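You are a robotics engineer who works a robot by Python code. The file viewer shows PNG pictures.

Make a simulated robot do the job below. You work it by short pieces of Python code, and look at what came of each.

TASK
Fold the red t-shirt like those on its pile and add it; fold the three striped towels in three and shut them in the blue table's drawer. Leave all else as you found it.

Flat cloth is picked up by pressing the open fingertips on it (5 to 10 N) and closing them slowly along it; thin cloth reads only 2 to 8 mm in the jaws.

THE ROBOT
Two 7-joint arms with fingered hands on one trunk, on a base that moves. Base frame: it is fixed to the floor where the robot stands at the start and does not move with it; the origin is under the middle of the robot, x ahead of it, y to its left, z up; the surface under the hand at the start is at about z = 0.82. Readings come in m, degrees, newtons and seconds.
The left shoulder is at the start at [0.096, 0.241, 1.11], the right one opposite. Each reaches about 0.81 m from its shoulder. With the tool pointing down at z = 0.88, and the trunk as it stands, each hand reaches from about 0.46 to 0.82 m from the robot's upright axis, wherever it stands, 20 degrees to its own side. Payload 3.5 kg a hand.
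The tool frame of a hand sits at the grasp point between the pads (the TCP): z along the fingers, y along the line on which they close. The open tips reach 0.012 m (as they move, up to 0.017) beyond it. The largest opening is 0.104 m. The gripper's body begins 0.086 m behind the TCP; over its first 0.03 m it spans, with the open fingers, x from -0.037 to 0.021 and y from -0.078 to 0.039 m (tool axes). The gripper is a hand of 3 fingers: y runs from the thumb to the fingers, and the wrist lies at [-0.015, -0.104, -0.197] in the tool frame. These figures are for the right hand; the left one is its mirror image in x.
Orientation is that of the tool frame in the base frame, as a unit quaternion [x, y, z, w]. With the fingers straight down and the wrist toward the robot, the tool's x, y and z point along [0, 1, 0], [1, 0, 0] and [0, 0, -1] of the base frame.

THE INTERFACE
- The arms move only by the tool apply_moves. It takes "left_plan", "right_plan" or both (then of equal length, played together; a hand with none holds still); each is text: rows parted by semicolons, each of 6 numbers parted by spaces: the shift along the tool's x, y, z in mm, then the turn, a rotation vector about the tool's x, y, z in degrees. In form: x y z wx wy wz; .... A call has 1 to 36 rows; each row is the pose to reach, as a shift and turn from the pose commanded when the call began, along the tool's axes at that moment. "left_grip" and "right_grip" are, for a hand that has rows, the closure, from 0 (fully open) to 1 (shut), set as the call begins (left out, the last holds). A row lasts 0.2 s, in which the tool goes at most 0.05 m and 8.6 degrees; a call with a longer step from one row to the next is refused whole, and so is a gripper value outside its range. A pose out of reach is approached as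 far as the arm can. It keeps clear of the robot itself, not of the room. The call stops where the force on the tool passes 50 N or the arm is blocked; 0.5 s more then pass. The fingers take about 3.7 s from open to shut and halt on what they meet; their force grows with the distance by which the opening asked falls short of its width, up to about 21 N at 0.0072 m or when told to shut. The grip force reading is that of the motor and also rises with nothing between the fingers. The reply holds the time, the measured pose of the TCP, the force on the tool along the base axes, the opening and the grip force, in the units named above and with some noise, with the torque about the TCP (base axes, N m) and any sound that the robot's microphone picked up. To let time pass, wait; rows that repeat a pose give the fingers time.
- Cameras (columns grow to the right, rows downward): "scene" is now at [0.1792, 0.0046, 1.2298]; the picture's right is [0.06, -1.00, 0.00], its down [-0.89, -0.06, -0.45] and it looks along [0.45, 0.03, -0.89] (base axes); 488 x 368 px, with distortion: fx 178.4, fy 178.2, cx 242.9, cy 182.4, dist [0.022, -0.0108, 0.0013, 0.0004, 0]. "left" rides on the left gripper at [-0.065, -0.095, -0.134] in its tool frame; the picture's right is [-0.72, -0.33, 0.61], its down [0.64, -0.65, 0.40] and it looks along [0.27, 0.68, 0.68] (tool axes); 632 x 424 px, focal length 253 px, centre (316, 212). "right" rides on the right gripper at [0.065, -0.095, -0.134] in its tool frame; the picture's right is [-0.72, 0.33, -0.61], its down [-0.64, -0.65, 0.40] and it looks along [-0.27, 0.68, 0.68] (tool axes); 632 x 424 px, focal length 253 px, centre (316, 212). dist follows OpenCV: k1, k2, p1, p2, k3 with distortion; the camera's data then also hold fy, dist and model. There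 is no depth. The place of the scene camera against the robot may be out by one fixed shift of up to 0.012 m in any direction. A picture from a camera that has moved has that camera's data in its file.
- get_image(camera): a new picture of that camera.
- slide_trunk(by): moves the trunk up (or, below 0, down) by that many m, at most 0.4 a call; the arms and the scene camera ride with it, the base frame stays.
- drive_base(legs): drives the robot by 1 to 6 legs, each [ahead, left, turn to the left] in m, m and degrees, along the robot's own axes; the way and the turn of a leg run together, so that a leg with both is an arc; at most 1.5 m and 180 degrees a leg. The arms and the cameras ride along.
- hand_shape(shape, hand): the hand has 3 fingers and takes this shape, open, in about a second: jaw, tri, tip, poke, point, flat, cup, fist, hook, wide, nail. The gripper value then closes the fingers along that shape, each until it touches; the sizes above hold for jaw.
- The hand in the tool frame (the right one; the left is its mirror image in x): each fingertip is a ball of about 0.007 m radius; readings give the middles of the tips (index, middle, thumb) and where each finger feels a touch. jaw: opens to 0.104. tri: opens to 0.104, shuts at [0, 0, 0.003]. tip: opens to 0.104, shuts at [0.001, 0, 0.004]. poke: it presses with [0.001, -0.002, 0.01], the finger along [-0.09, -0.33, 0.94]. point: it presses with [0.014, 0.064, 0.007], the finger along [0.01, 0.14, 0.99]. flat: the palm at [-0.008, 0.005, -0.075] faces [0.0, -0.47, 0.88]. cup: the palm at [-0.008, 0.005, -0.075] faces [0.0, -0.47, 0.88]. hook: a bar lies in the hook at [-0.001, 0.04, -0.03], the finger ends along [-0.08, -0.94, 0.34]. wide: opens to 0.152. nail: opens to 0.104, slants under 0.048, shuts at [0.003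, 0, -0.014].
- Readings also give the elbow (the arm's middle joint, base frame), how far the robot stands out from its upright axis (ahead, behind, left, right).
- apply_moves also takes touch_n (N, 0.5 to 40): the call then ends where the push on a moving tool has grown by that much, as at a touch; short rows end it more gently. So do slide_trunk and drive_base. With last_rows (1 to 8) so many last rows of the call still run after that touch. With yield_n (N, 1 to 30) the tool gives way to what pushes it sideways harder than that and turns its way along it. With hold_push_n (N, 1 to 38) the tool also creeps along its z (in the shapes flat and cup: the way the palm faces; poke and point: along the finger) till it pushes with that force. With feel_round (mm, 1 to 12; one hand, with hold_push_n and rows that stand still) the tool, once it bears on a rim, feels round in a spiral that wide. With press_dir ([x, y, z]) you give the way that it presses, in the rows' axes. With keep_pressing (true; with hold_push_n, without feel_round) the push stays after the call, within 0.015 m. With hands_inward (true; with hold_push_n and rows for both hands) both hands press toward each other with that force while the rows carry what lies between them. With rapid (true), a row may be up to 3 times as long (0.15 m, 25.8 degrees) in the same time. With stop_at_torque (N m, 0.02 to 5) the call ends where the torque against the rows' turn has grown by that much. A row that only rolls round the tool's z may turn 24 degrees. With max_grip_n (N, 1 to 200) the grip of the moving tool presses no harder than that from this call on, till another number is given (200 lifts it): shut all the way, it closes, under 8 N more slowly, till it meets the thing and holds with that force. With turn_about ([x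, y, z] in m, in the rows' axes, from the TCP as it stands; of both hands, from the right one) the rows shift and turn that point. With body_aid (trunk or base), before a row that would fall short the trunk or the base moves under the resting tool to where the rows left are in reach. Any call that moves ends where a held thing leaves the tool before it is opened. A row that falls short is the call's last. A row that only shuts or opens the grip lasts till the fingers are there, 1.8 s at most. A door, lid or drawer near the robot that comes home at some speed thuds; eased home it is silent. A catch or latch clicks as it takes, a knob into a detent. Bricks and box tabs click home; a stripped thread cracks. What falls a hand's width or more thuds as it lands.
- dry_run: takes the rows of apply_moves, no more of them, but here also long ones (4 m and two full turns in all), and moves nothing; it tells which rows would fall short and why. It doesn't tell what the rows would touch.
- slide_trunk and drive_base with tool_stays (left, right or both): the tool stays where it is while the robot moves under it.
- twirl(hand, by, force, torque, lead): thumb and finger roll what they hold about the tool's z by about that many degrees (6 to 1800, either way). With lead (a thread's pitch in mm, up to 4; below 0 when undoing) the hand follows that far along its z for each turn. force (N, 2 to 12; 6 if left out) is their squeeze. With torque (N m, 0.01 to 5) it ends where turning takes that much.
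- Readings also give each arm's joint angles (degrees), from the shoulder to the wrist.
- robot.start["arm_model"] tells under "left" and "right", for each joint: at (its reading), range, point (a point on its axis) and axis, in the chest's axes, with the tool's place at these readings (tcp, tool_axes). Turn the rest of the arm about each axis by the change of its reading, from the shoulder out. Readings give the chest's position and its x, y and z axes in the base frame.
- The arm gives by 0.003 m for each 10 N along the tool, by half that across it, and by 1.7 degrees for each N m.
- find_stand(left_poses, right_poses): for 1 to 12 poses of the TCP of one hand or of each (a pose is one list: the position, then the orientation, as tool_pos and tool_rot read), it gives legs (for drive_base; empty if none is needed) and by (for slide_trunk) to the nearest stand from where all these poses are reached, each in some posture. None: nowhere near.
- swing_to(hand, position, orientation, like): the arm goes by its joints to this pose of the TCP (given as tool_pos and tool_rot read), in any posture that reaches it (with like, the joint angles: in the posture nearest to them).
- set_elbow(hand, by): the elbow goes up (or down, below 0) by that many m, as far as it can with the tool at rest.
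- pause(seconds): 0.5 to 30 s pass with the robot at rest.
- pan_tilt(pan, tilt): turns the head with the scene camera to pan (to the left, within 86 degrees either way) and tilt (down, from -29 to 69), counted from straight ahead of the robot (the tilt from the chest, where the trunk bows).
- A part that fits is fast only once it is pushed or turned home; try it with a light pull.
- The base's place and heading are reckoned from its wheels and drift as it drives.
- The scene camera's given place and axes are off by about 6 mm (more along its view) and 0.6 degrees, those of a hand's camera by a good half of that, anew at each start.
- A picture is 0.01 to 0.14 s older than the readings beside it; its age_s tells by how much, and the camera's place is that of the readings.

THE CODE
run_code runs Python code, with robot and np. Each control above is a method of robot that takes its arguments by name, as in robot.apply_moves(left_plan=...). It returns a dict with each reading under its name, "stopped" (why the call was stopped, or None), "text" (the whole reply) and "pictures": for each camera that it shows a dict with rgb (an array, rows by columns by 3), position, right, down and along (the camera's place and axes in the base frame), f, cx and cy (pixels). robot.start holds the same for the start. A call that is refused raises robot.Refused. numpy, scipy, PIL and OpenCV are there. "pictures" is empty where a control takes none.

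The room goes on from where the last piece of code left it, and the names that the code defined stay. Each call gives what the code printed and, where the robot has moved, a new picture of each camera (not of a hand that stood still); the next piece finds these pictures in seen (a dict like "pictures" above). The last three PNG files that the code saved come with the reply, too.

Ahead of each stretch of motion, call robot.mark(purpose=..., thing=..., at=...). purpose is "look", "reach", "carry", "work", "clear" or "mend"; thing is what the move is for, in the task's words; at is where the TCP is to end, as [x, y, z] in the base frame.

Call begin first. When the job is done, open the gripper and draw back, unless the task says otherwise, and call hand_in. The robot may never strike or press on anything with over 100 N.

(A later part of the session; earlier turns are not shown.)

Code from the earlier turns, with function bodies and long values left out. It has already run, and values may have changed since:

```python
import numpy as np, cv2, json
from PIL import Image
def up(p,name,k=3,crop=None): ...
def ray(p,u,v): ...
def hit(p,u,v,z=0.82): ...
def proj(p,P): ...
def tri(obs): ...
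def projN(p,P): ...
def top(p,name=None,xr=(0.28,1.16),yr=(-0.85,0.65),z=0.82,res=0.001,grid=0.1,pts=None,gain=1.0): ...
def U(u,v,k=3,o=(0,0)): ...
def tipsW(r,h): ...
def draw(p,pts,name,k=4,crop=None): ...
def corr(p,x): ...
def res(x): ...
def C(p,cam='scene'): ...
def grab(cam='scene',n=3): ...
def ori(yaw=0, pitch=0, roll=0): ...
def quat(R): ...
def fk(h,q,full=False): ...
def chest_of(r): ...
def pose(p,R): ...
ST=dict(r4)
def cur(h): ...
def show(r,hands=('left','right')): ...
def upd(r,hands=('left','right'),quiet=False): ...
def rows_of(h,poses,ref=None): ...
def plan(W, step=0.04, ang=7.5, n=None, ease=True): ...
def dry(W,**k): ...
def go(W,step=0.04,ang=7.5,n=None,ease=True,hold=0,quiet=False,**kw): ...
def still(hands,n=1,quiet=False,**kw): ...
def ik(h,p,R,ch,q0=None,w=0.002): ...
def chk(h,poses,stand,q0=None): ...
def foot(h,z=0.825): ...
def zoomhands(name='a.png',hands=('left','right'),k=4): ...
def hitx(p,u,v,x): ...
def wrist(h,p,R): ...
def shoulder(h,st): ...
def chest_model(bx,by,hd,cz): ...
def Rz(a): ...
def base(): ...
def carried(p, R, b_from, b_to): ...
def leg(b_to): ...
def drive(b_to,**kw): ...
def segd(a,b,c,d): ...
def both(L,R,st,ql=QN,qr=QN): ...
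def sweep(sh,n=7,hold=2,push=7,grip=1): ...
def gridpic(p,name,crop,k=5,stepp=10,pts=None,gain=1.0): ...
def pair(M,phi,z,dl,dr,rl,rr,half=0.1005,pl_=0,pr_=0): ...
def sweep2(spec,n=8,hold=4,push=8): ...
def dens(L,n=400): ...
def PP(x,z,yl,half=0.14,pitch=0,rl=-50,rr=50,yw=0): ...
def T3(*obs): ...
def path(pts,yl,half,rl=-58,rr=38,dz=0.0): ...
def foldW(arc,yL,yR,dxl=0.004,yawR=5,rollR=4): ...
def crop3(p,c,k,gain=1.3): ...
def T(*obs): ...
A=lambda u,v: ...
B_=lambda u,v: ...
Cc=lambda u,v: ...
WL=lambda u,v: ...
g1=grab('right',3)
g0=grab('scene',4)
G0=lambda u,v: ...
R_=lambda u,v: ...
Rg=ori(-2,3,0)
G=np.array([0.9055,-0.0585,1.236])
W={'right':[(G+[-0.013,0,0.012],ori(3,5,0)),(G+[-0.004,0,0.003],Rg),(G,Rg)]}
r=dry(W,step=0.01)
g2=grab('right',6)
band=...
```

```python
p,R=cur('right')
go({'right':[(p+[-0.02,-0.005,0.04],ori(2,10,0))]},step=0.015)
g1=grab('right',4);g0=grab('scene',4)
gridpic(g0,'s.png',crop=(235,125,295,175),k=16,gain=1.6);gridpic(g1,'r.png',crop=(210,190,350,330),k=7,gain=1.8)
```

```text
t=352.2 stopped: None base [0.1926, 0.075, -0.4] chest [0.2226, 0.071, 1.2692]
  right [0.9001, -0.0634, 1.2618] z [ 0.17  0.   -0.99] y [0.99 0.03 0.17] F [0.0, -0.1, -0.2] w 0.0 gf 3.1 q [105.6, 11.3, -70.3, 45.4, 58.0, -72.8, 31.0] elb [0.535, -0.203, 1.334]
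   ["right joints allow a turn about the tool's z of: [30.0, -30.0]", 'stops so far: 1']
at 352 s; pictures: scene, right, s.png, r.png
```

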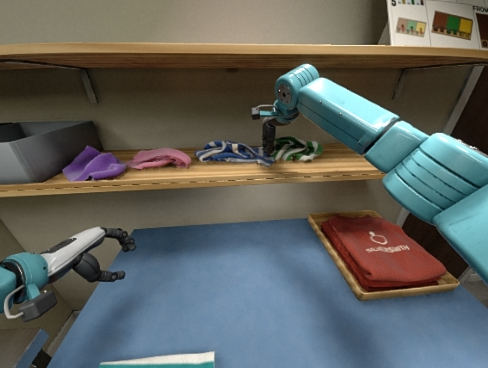

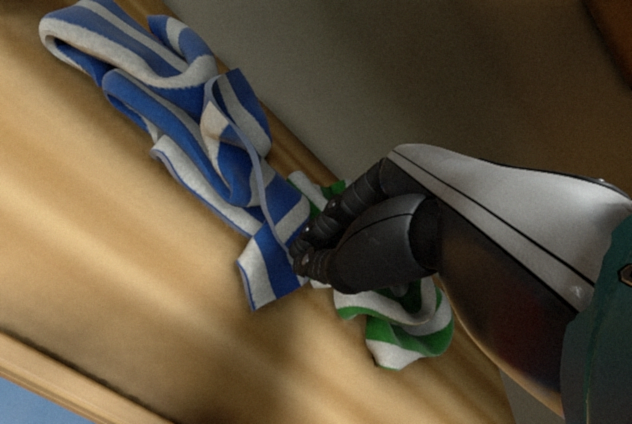

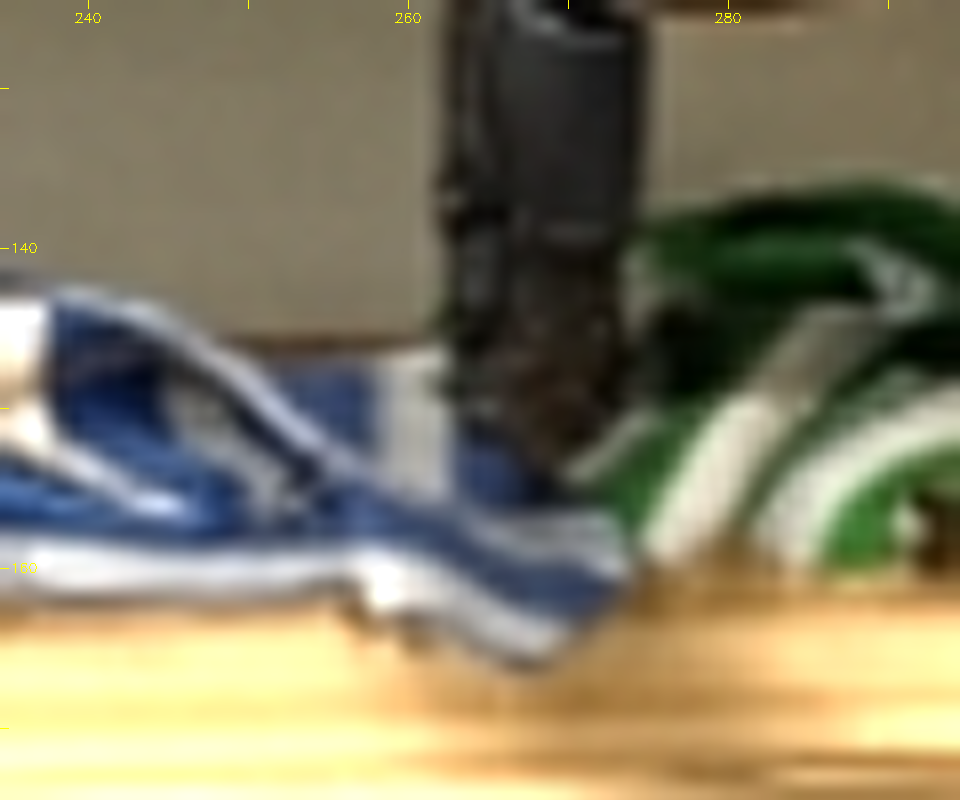

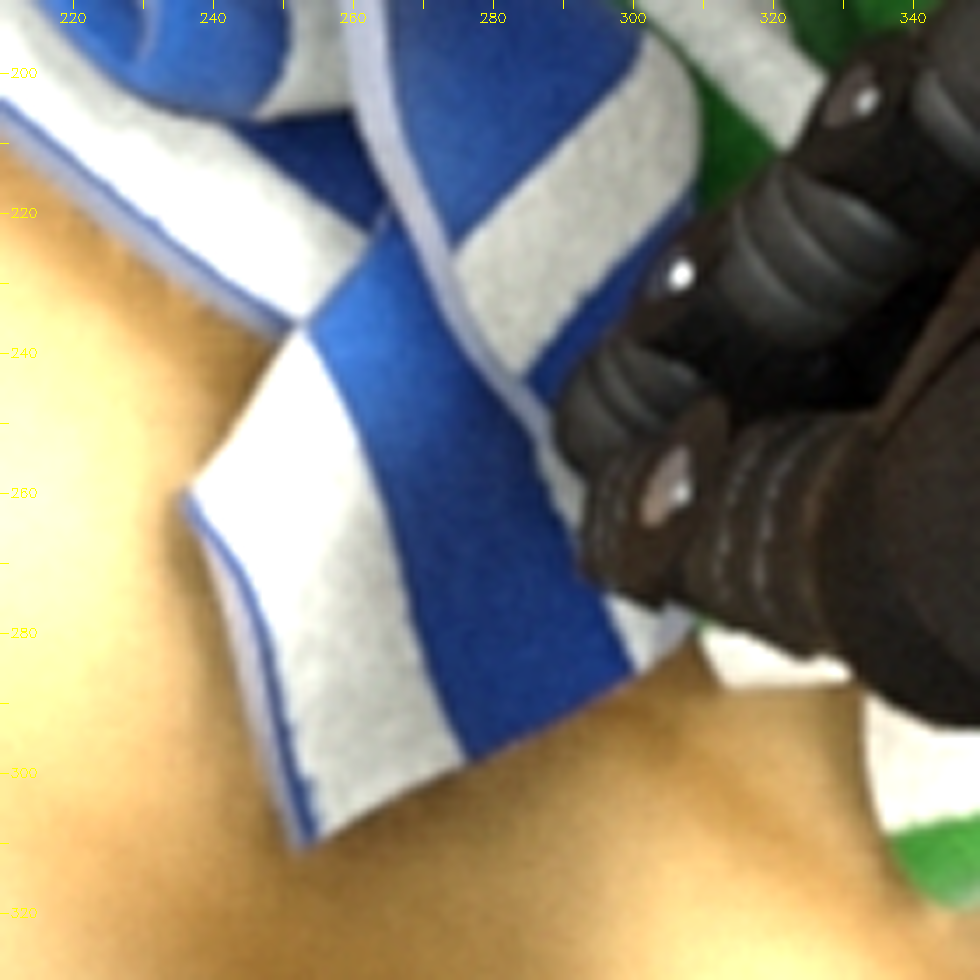

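```python
G0=lambda u,v:(g0,u,v,16,(235,125));R_=lambda u,v:(g1,u,v,7,(210,190))
for nm,a,b in [('tip',(532,660),(305,846)),('white end',(567,628),(470,762)),('white2',(628,585),(638,672)),('fold',(372,608),(185,495)),('fold2',(365,548),(300,328))]:
    print(nm,T(G0(*a),R_(*b)))
Rg=ori(80,3,-22);G=np.array([0.898,-0.044,1.228])
for st in [(0.1926,0.075,-0.4,1.269),(0.21,0.06,12,1.269),(0.20,0.07,15,1.269)]:
    print(st);chk('right',[(G,Rg)],st)
for t in [[0.006,0.029,0.0036],[-0.011,0.029,0.0036],[0,-0.03,0.0025]]: print(np.round(G+Rg@t,4))
print('camera',G+Rg@[0.065,-0.095,-0.134])
```

```text
tip (array([ 0.876, -0.06 ,  1.217]), np.float64(0.1))
white end (array([ 0.896, -0.073,  1.216]), np.float64(0.8))
white2 (array([ 0.921, -0.091,  1.214]), np.float64(0.6))
fold (array([ 0.896, -0.03 ,  1.222]), np.float64(0.6))
fold2 (array([ 0.919, -0.031,  1.226]), np.float64(1.8))
(0.1926, 0.075, -0.4, 1.269)
right [ 0.898 -0.044  1.228] err 4.9 [106   2 -52  12  87 -75 -79] elb [ 0.54 -0.16  1.34] wr [ 0.81 -0.15  1.41]
(0.21, 0.06, 12, 1.269)
right [ 0.898 -0.044  1.228] err 0.0 [ 94  35 -54  63  86 -78 -50] elb [ 0.6  -0.26  1.28] wr [ 0.82 -0.15  1.41]
(0.2, 0.07, 15, 1.269)
right [ 0.898 -0.044  1.228] err 0.0 [ 94  40 -53  64  87 -78 -51] elb [ 0.6  -0.25  1.28] wr [ 0.82 -0.15  1.41]
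[ 0.8989 -0.0145  1.2239]
[ 0.9144 -0.0175  1.2303]
[ 0.8937 -0.0735  1.2241]
camera [ 0.7718 -0.1234  1.3228]
at 352 s; pictures: none, as the robot has not moved
```

```python
Rg=ori(84,2,-15);G=np.array([0.902,-0.0425,1.234])
robot.mark(purpose='mend',thing='blue striped towel (pinch across the corner)',at=list(G))
r=drive([0.212,0.062,12],tool_stays='right')
W={'right':[(np.array([0.885,-0.05,1.275]),ori(45,6,-8)),(G+[-0.008,0,0.028],Rg),(G,Rg)]}
r=dry(W,step=0.015)
if 'every row is in reach' in r['text']:
    go(W,step=0.015,right_grip=0.58)
    print(np.round(tipsW(ST,'right'),3));g1=grab('right',3);gridpic(g1,'r.png',crop=(210,160,400,350),k=5,gain=2.0)
```

```text
t=355.3 stopped: None base [0.2129, 0.0564, 12.4] chest [0.2414, 0.064, 1.269]
  left [0.5995, 0.3778, 1.1103] z [ 0.38 -0.26 -0.88] y [0.92 0.2  0.34] F [-0.5, -0.7, 2.3] w 0.0416 gf 0.0 q [19.5, 22.2, 8.7, 141.0, 37.5, -93.1, 25.5] elb [0.28, 0.44, 1.006]
  right [0.9003, -0.0629, 1.2619] z [ 0.17  0.   -0.98] y [0.98 0.04 0.17] F [-0.3, 0.9, -0.2] w 0.0 gf 2.5 q [103.4, 36.8, -70.1, 76.9, 56.1, -83.8, 44.9] elb [0.594, -0.268, 1.316]
   ['stops so far: 1']
14 rows; every row is in reach
right fingertips at the last pose, as now bent (base frame): [[0.897, -0.037, 1.228], [0.914, -0.042, 1.233], [0.903, -0.047, 1.233]]
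t=358.5 stopped: None base [0.2129, 0.0564, 12.4] chest [0.2415, 0.064, 1.2689]
  right [0.9018, -0.0429, 1.2334] z [ 0.26  0.01 -0.97] y [0.11 0.99 0.03] F [-0.5, 1.0, 0.4] w 0.044 gf 0.2 q [100.4, 26.5, -56.3, 40.3, 91.6, -85.1, -61.8] elb [0.608, -0.218, 1.311]
   ["right joints allow a turn about the tool's z of: [160.0, 0.0]", 'stops so far: 1']
[[ 0.9   -0.015  1.229]
 [ 0.917 -0.016  1.233]
 [ 0.899 -0.073  1.229]]
at 359 s; pictures: scene, right, left, r.png
```

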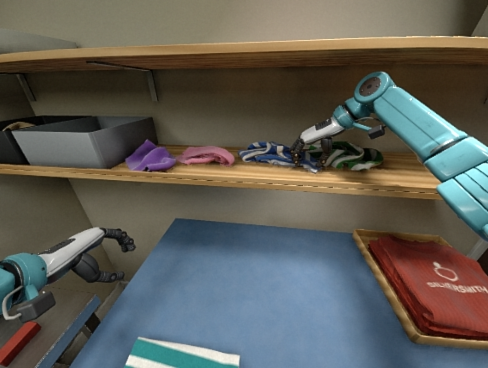

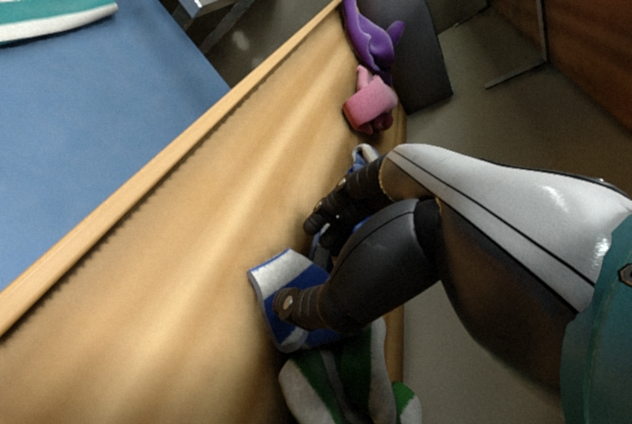

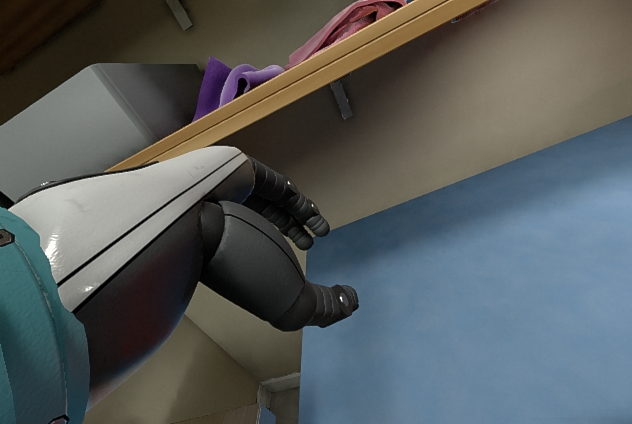

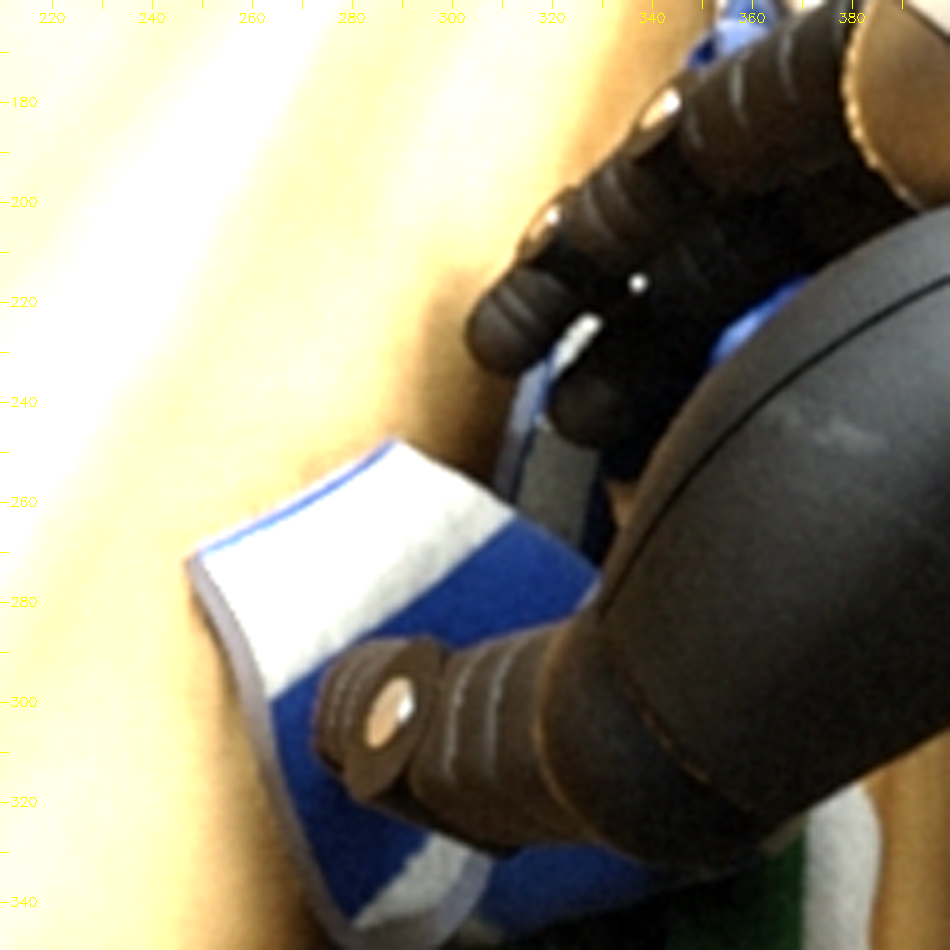

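```python
for nm,(u,v),z in [('tip',(197,555),1.217),('white end',(272,697),1.217),('white2',(353,920),1.217),('fold',(396,440),1.222),('fold2',(515,518),1.226),('under edge',(517,490),1.217),('under edge2',(552,385),1.217)]:
    print(nm,np.round(hit(g1,*U(u,v,5,(210,160)),z),3))
print(np.round(tipsW(ST,'right'),3))
```

```text
tip [ 0.872 -0.063  1.217]
white end [ 0.89  -0.072  1.217]
white2 [ 0.914 -0.089  1.217]
fold [ 0.89  -0.035  1.222]
fold2 [ 0.912 -0.034  1.226]
under edge [ 0.92  -0.022  1.217]
under edge2 [ 0.921 -0.001  1.217]
[[ 0.9   -0.015  1.229]
 [ 0.917 -0.016  1.233]
 [ 0.899 -0.073  1.229]]
at 359 s; pictures: none, as the robot has not moved
```

```python
p,R=cur('right')
go({'right':[(p+[-0.002,0.0005,-0.004],ori(84,-1,-14))]},n=1,quiet=True)
still(['right'],4,hold_push_n=8)
print(np.round(tipsW(ST,'right'),3))
sweep2({'right':(-20,0.5,1)},n=8,hold=3,push=8)
zoomhands('z.png',('right',))
```

```text
t=360.3 stopped: None base [0.2129, 0.0564, 12.4] chest [0.2406, 0.064, 1.2691]
  right [0.9018, -0.0415, 1.2238] z [ 0.24 -0.04 -0.97] y [ 0.11  0.99 -0.01] F [-1.8, 0.4, 7.7] w 0.0443 gf 0.1 q [100.7, 24.7, -57.4, 37.8, 90.2, -85.9, -62.6] elb [0.609, -0.208, 1.312]
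   ['left_mean force: [-0.31, -0.76, 2.11]', 'right_mean force: [-0.88, 0.81, 3.23]', 'right_touch: [[0.0098, 0.0289, 0.0122], -, -]', "right joints allow a turn about the tool's z of: [160.0, 0.0]", 'stops so far: 1']
[[ 0.9   -0.013  1.218]
 [ 0.917 -0.015  1.222]
 [ 0.899 -0.072  1.221]]
t=363.0 stopped: None base [0.2129, 0.0563, 12.4] chest [0.2403, 0.0641, 1.269]
  right [0.899, -0.0609, 1.2239] z [ 0.24 -0.02 -0.97] y [0.09 1.   0.01] F [0.6, 2.0, 8.1] w 0.0 gf 20.8 q [99.8, 27.6, -56.0, 39.5, 91.2, -87.1, -64.1] elb [0.607, -0.224, 1.308]
   ['left_mean force: [-0.25, -0.73, 2.17]', 'right_mean force: [-0.56, 3.52, 8.42]', 'right_touch: [[0.0089, 0.0067, 0.0119], -, -]', "right joints allow a turn about the tool's z of: [170.0, 0.0]", 'stops so far: 1']
[([[0.0053, 0.005, 0.0049], [-0.0141, 0.0034, 0.0048], [-0.0021, -0.0129, 0.0039]], [-0.07, 0.03, 0.02])]
at 363 s; pictures: scene, right, z.png
```

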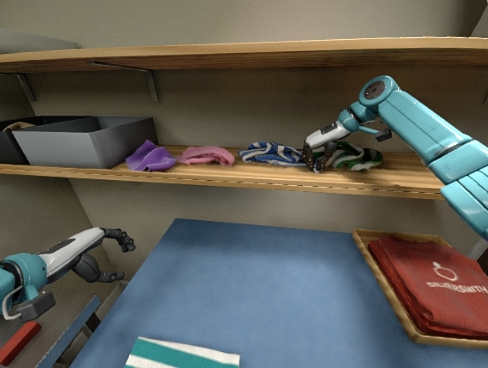

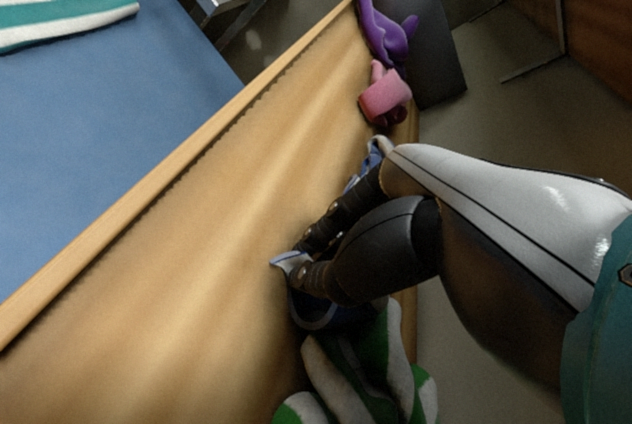

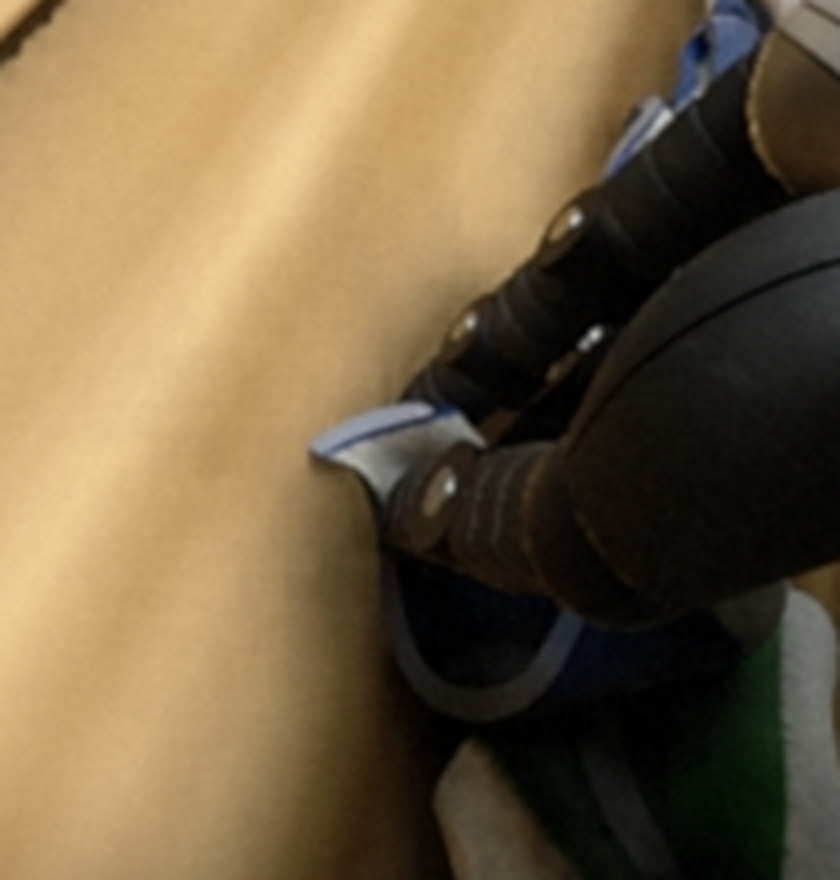

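```python
p,R=cur('right')
robot.mark(purpose='carry',thing='blue striped towel',at=[0.66,-0.08,1.34])
W={'right':[(p+[-0.012,0,0.035],ori(80,2,-14)),(np.array([0.83,-0.06,1.305]),ori(62,8,-8))]}
r=dry(W,step=0.02)
if 'every row is in reach' in r['text']: go(W,step=0.02,ang=5)
print(ST['right_fingertips']);up(grab('right',2),'r.png',2);gridpic(grab('scene',3),'s.png',crop=(220,90,400,210),k=7,gain=1.5)
```

```text
7 rows; every row is in reach
right fingertips at the last pose, as now bent (base frame): [[0.829, -0.054, 1.295], [0.846, -0.064, 1.297], [0.828, -0.071, 1.295]]
t=364.9 stopped: None base [0.2129, 0.0564, 12.4] chest [0.2415, 0.0641, 1.2689]
  right [0.8315, -0.0609, 1.3003] z [ 0.19  0.05 -0.98] y [0.47 0.87 0.14] F [1.1, 0.3, -0.3] w 0.0 gf 9.7 q [99.1, 42.1, -51.8, 75.5, 87.7, -85.3, -17.9] elb [0.583, -0.297, 1.303]
   ["right joints allow a turn about the tool's z of: [160.0, -50.0]", 'stops so far: 1']
[[0.0058, 0.0037, 0.0042], [-0.0108, 0.0036, 0.006], [-0.0021, -0.0129, 0.0039]]
at 365 s; pictures: scene, right, r.png, s.png
```

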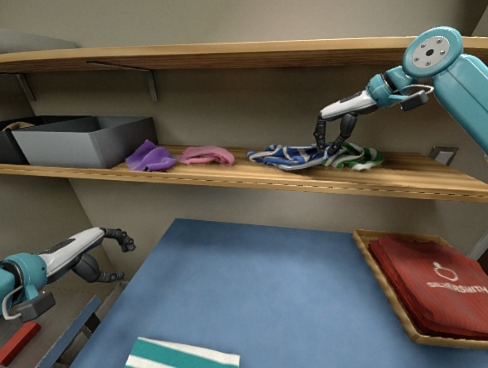

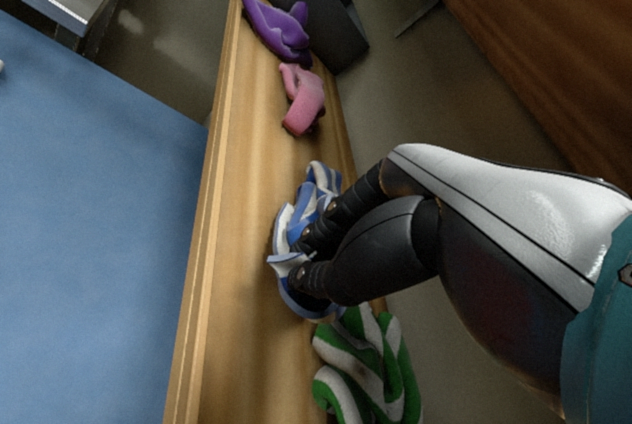

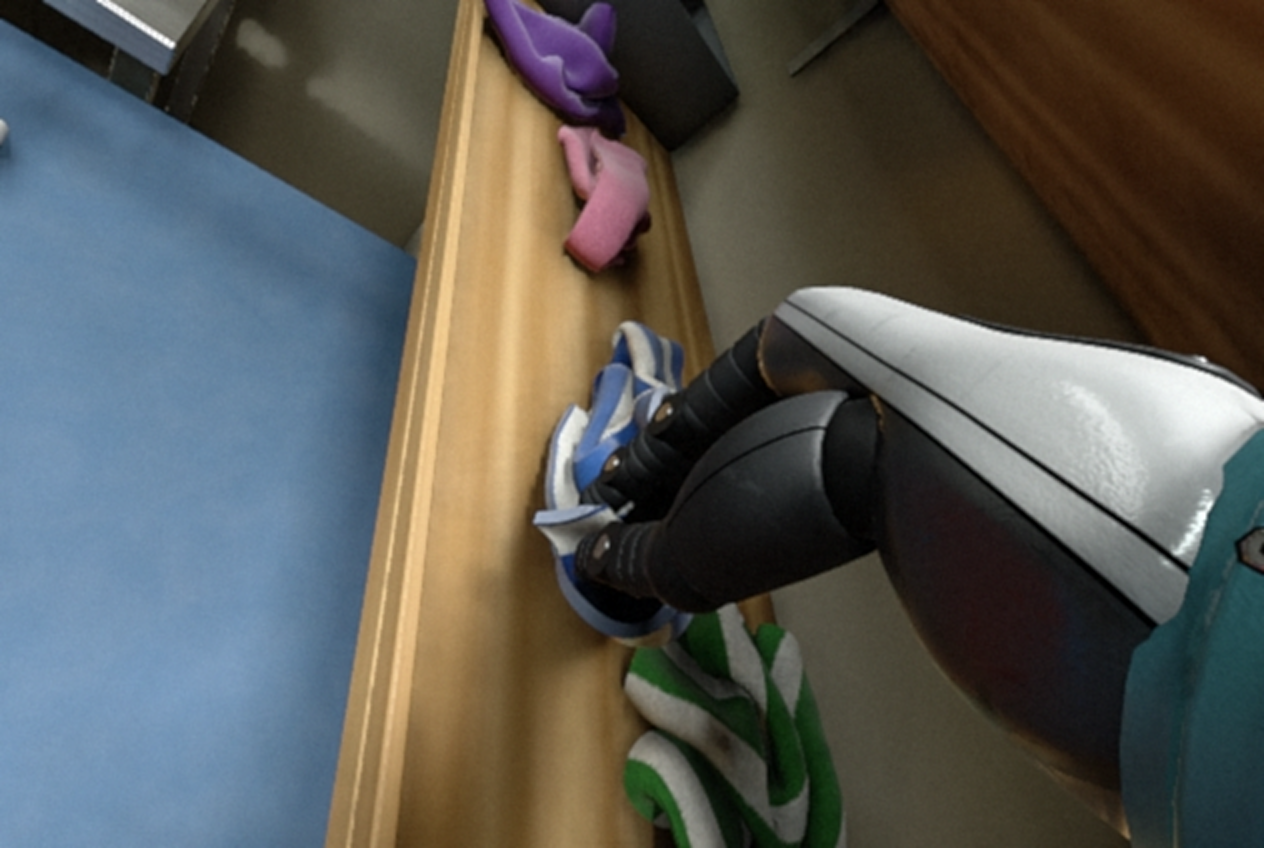

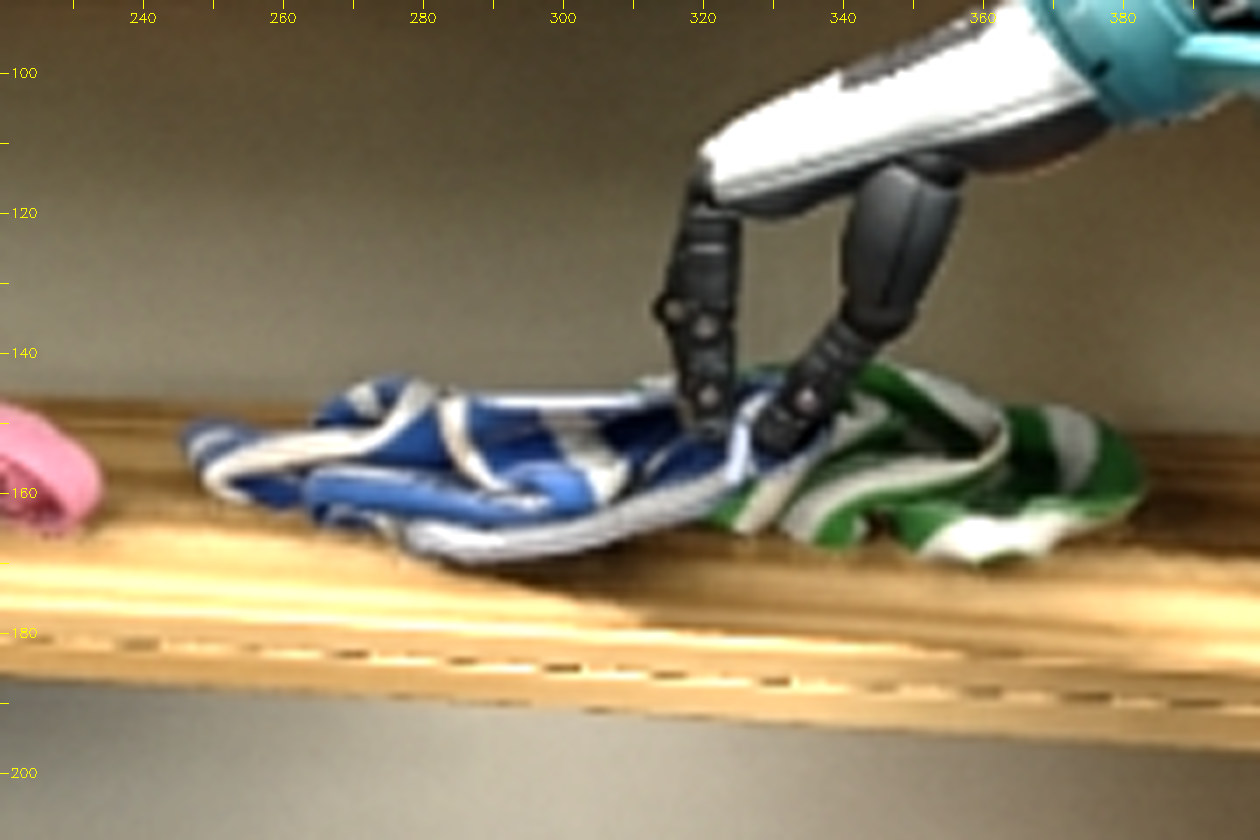

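```python
W={'right':[(np.array([0.76,-0.065,1.345]),ori(38,10,15)),(np.array([0.68,-0.07,1.36]),ori(14,8,45))]}
r=dry(W,step=0.025)
if 'every row is in reach' in r['text']: go(W,step=0.02,ang=5)
print(ST['right_fingertips'])
up(grab('scene',1),'s.png',2)
```

```text
10 rows; every row is in reach
right fingertips at the last pose, as now bent (base frame): [[0.683, -0.062, 1.363], [0.687, -0.072, 1.349], [0.669, -0.072, 1.355]]
t=368.5 stopped: None base [0.2129, 0.0564, 12.4] chest [0.2417, 0.0642, 1.2686]
  right [0.6812, -0.0699, 1.3609] z [-0.08  0.71 -0.7 ] y [0.96 0.25 0.14] F [-0.2, 1.3, 0.9] w 0.0 gf 9.2 q [90.0, 70.3, -39.1, 114.1, 102.8, -71.2, 60.3] elb [0.489, -0.412, 1.279]
   ["right joints allow a turn about the tool's z of: [140.0, -140.0]", 'stops so far: 1']
[[0.0058, 0.0037, 0.0042], [-0.0108, 0.0036, 0.006], [-0.0025, -0.0121, 0.0041]]
at 369 s; pictures: scene, right, s.png
```

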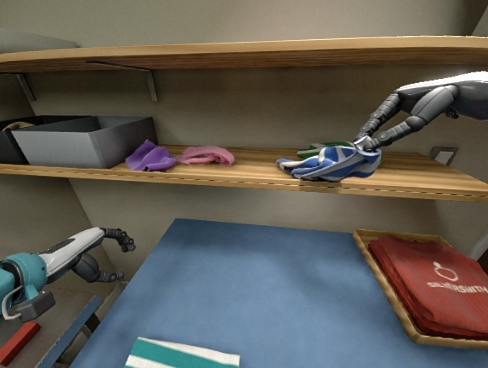

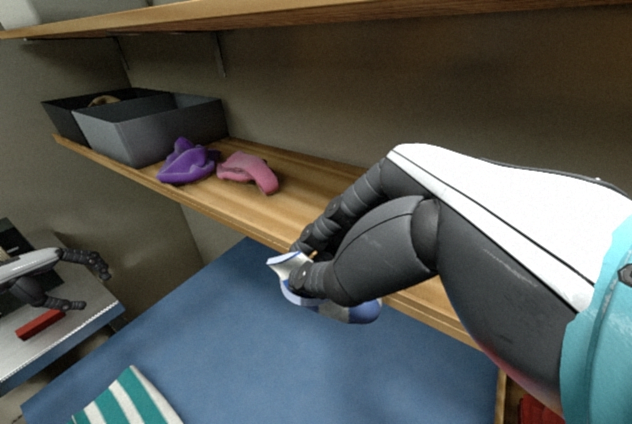

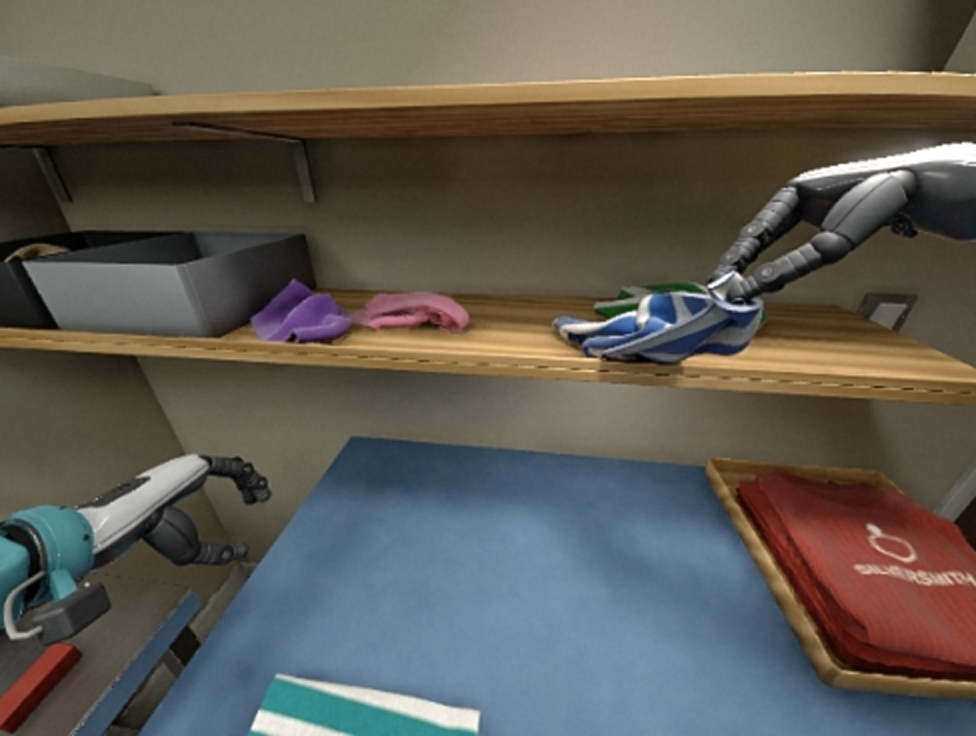

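```python
def legs_to(*bs):
    b=base().copy();out=[]
    for t in bs:
        dth=t[2]-b[2];d=Rz(-b[2]-dth/2)@[t[0]-b[0],t[1]-b[1],0]
        k=1 if abs(dth)<1e-3 else np.radians(dth/2)/np.sin(np.radians(dth/2))
        out.append([float(d[0]*k),float(d[1]*k),float(dth)]);b=np.array(t,float)
    return out
upd(robot.drive_base(legs=legs_to([0.07,0.045,12.4],[0.062,-0.04,0])))
upd(robot.pan_tilt(pan=-5,tilt=42),quiet=True)
print(ST['right_fingertips'])
```

```text
t=371.1 stopped: None base [0.0642, -0.0378, -0.3] chest [0.0928, -0.0373, 1.2686]
  left [0.5105, 0.1915, 1.1107] z [ 0.32 -0.34 -0.88] y [ 0.94 -0.    0.34] F [0.0, -0.8, 2.0] w 0.0416 gf 0.0 q [19.6, 22.3, 8.7, 141.0, 37.5, -93.2, 25.5] elb [0.213, 0.322, 1.006]
  right [0.4919, -0.2634, 1.3605] z [ 0.07  0.71 -0.7 ] y [0.99 0.03 0.13] F [-0.4, 1.4, 0.0] w 0.0 gf 9.5 q [90.0, 70.3, -39.1, 114.2, 102.9, -71.3, 60.3] elb [0.231, -0.555, 1.279]
   ['stops so far: 1']
[[0.0072, 0.0005, 0.0029], [-0.0114, 0.0048, 0.0061], [-0.0029, -0.0134, 0.004]]
at 373 s; pictures: scene, right, left
```

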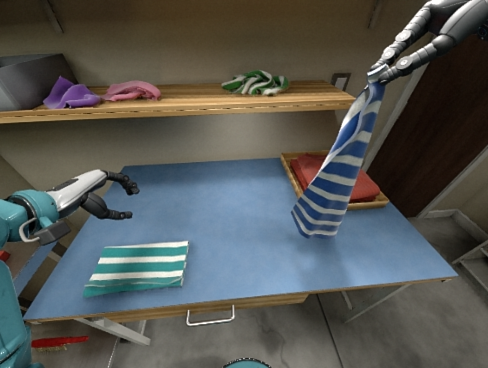

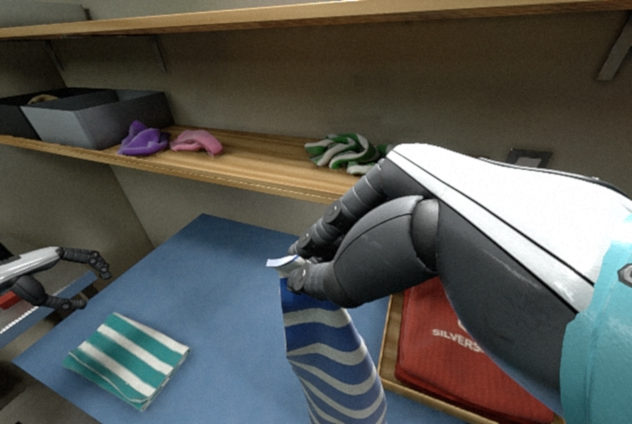

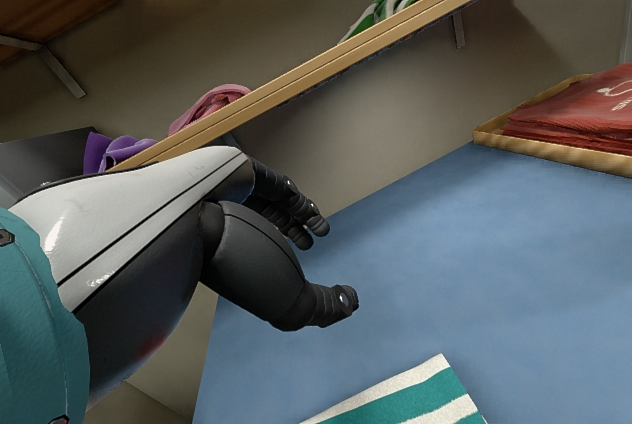

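```python
fr=[C(robot.get_image(camera='scene')['pictures']['scene'],'scene') for i in range(6)]
Image.fromarray(cv2.resize(np.hstack([f['rgb'][40:270,270:410] for f in fr]),None,fx=2.3,fy=2.3,interpolation=cv2.INTER_CUBIC)).save('seq.png')
gridpic(fr[-1],'s.png',crop=(270,30,420,260),k=5,gain=1.5)
gridpic(grab('right',1),'r.png',crop=(230,200,430,424),k=4,gain=1.8)
```

```text
at 380 s; pictures: seq.png, s.png, r.png
```

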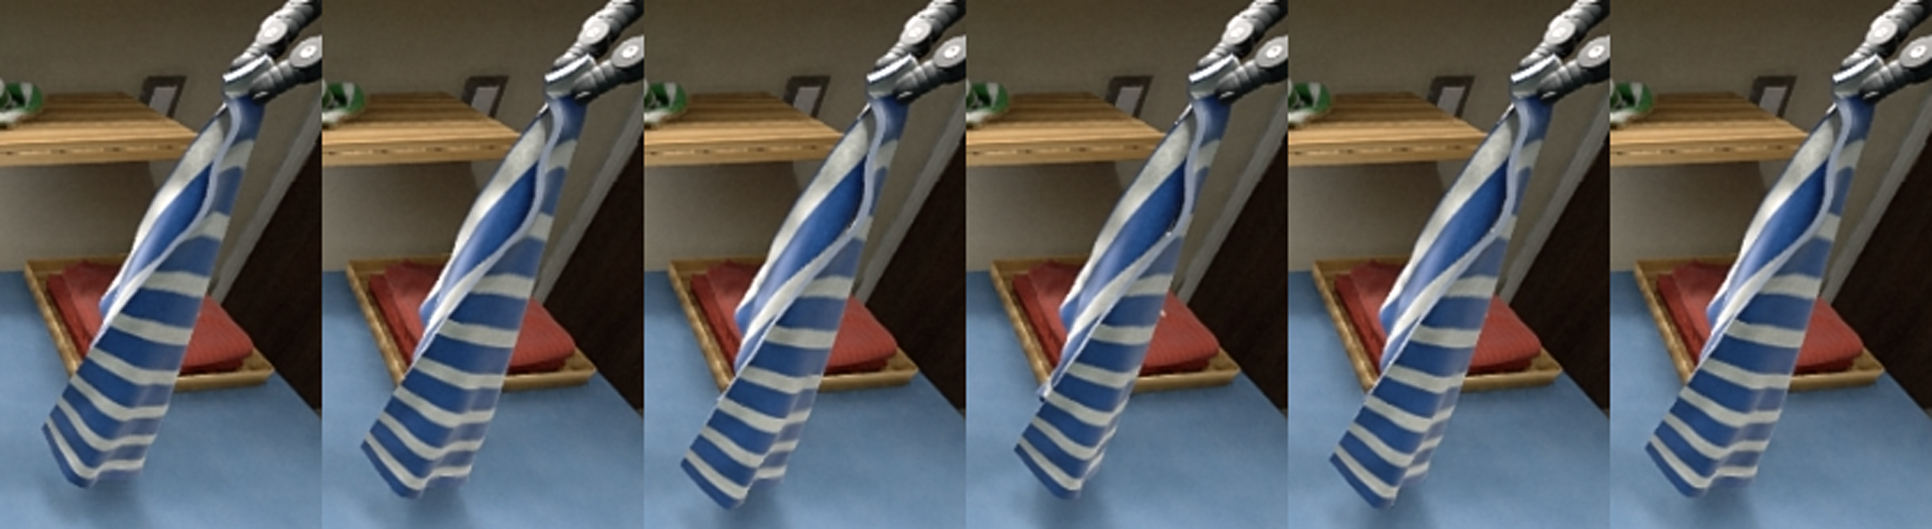

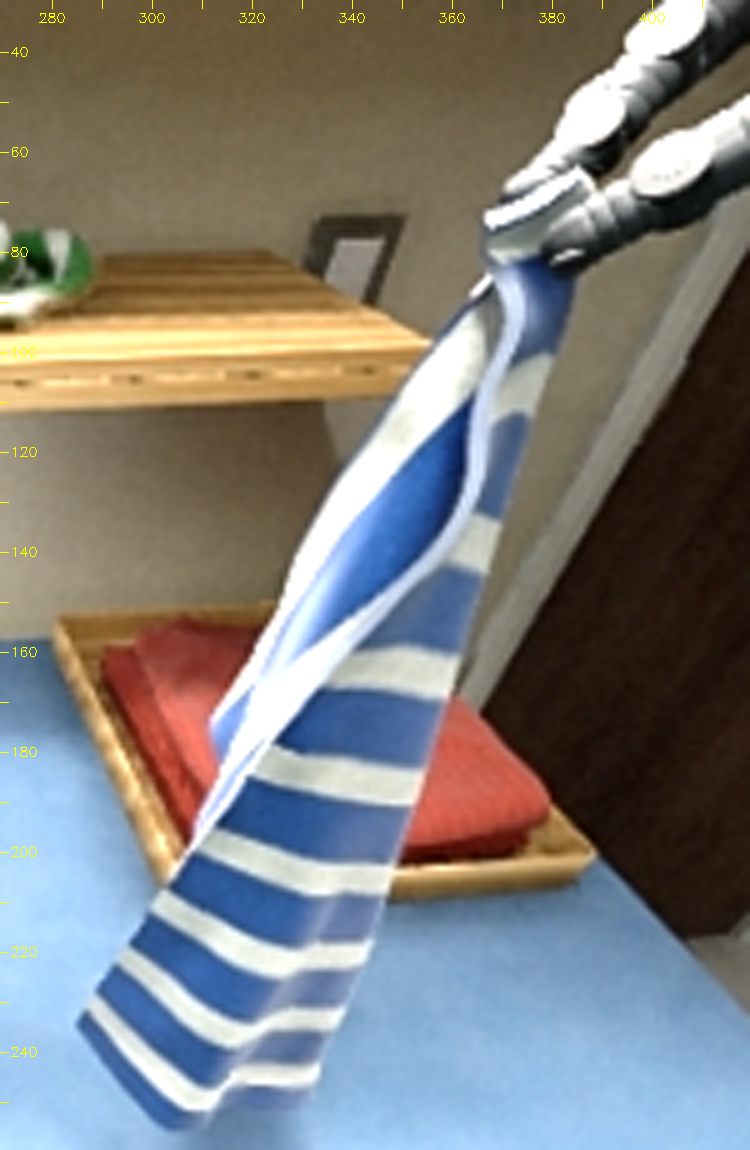

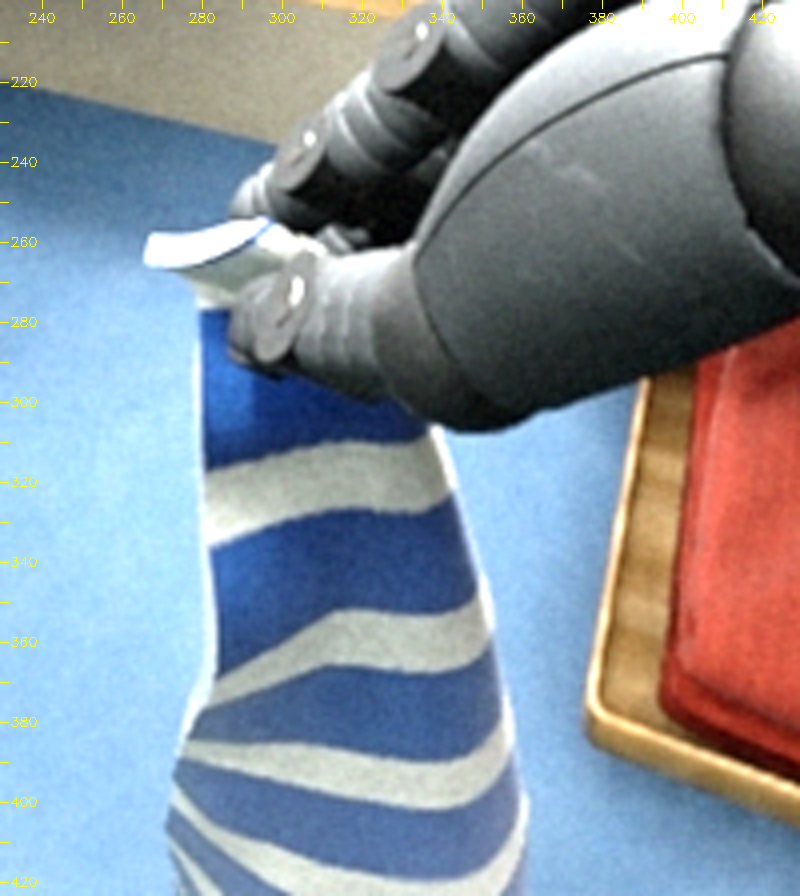

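```python
p=fr[-1]
for x in (0.47,0.50,0.53): print(np.round(hitx(p,*U(180,1130,5,(270,30)),x),3),np.round(hitx(p,*U(212,720,5,(270,30)),x),3))
W={'right':[(np.array([0.53,-0.17,1.35]),ori(25,8,45)),(np.array([0.56,-0.10,1.31]),ori(45,8,45))],
   'left':[(np.array([0.48,0.14,1.09]),ori(25,10,-52)),(np.array([0.45,0.09,1.06]),ori(45,0,-85))]}
dry(W)
```

```text
[ 0.47  -0.264  0.849] [ 0.47  -0.196  1.197]
[ 0.5   -0.291  0.782] [ 0.5   -0.214  1.171]
[ 0.53  -0.318  0.715] [ 0.53  -0.233  1.145]
11 rows; left hand would fall short: row 3, 4, 5, 6, 7, 8, 9, 10, 11 (row 3: joint 4 at its end (1 is at the shoulder); short by 0.014 m and 7.0 degrees; another posture of the arm reaches the last pose; with body_aid the robot looks for a place from which the rows are in reach)
left fingertips at the last pose, as now bent (base frame): [[0.473, 0.107, 1.066], [0.472, 0.108, 1.049], [0.432, 0.069, 1.06]]
right fingertips at the last pose, as now bent (base frame): [[0.555, -0.094, 1.312], [0.567, -0.097, 1.298], [0.551, -0.108, 1.303]]
at 385 s; pictures: scene
```

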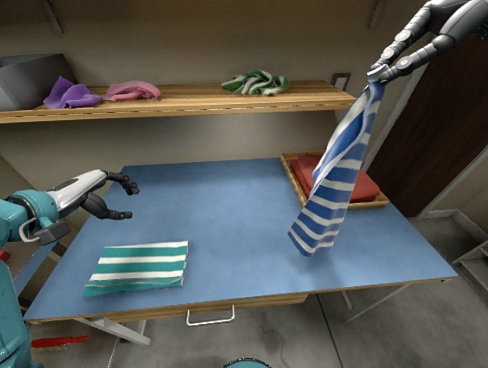

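```python
W={'right':[(np.array([0.56,-0.17,1.355]),ori(22,8,45)),(np.array([0.62,-0.10,1.318]),ori(40,8,45))],
   'left':[(np.array([0.55,0.15,1.09]),ori(22,10,-52)),(np.array([0.535,0.085,1.075]),ori(42,0,-85))]}
r=dry(W,step=0.03,ang=6)
robot.mark(purpose='reach',thing="blue towel's second corner",at=[0.535,0.085,1.075])
if 'every row is in reach' in r['text']:
    go(W,step=0.03,ang=6,left_grip=0.62)
    upd(robot.pause(seconds=1.5),quiet=True)
    fr=[C(robot.get_image(camera='left')['pictures']['left'],'left') for i in range(3)]
    b1=grab('scene',1);b2=grab('left',1)
    gridpic(b1,'s.png',crop=(190,40,340,270),k=5,gain=1.5);up(b2,'l.png',2)
```

```text
14 rows; every row is in reach
left fingertips at the last pose, as now bent (base frame): [[0.559, 0.101, 1.081], [0.558, 0.102, 1.064], [0.516, 0.065, 1.075]]
right fingertips at the last pose, as now bent (base frame): [[0.616, -0.093, 1.32], [0.627, -0.098, 1.306], [0.61, -0.107, 1.311]]
t=388.2 stopped: None base [0.0642, -0.0381, -0.3] chest [0.093, -0.0367, 1.2687]
  right [0.6196, -0.0996, 1.3172] z [-0.38  0.61 -0.7 ] y [0.76 0.63 0.14] F [0.8, 0.5, 0.0] w 0.0 gf 9.3 q [94.0, 22.5, -47.0, 57.6, 108.9, -80.7, 10.5] elb [0.399, -0.374, 1.283]
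  left [0.5351, 0.0849, 1.0748] z [ 0.67 -0.74 -0.09] y [0.74 0.67 0.  ] F [-1.0, -1.1, 6.7] w 0.0408 gf 0.0 q [-8.7, 0.7, -9.7, 132.5, 1.8, -33.2, 83.6] elb [0.071, 0.203, 0.967]
   ["left joints allow a turn about the tool's z of: [300.0, -10.0]", "right joints allow a turn about the tool's z of: [80.0, -30.0]", 'stops so far: 1']
at 392 s; pictures: scene, right, left, s.png, l.png
```

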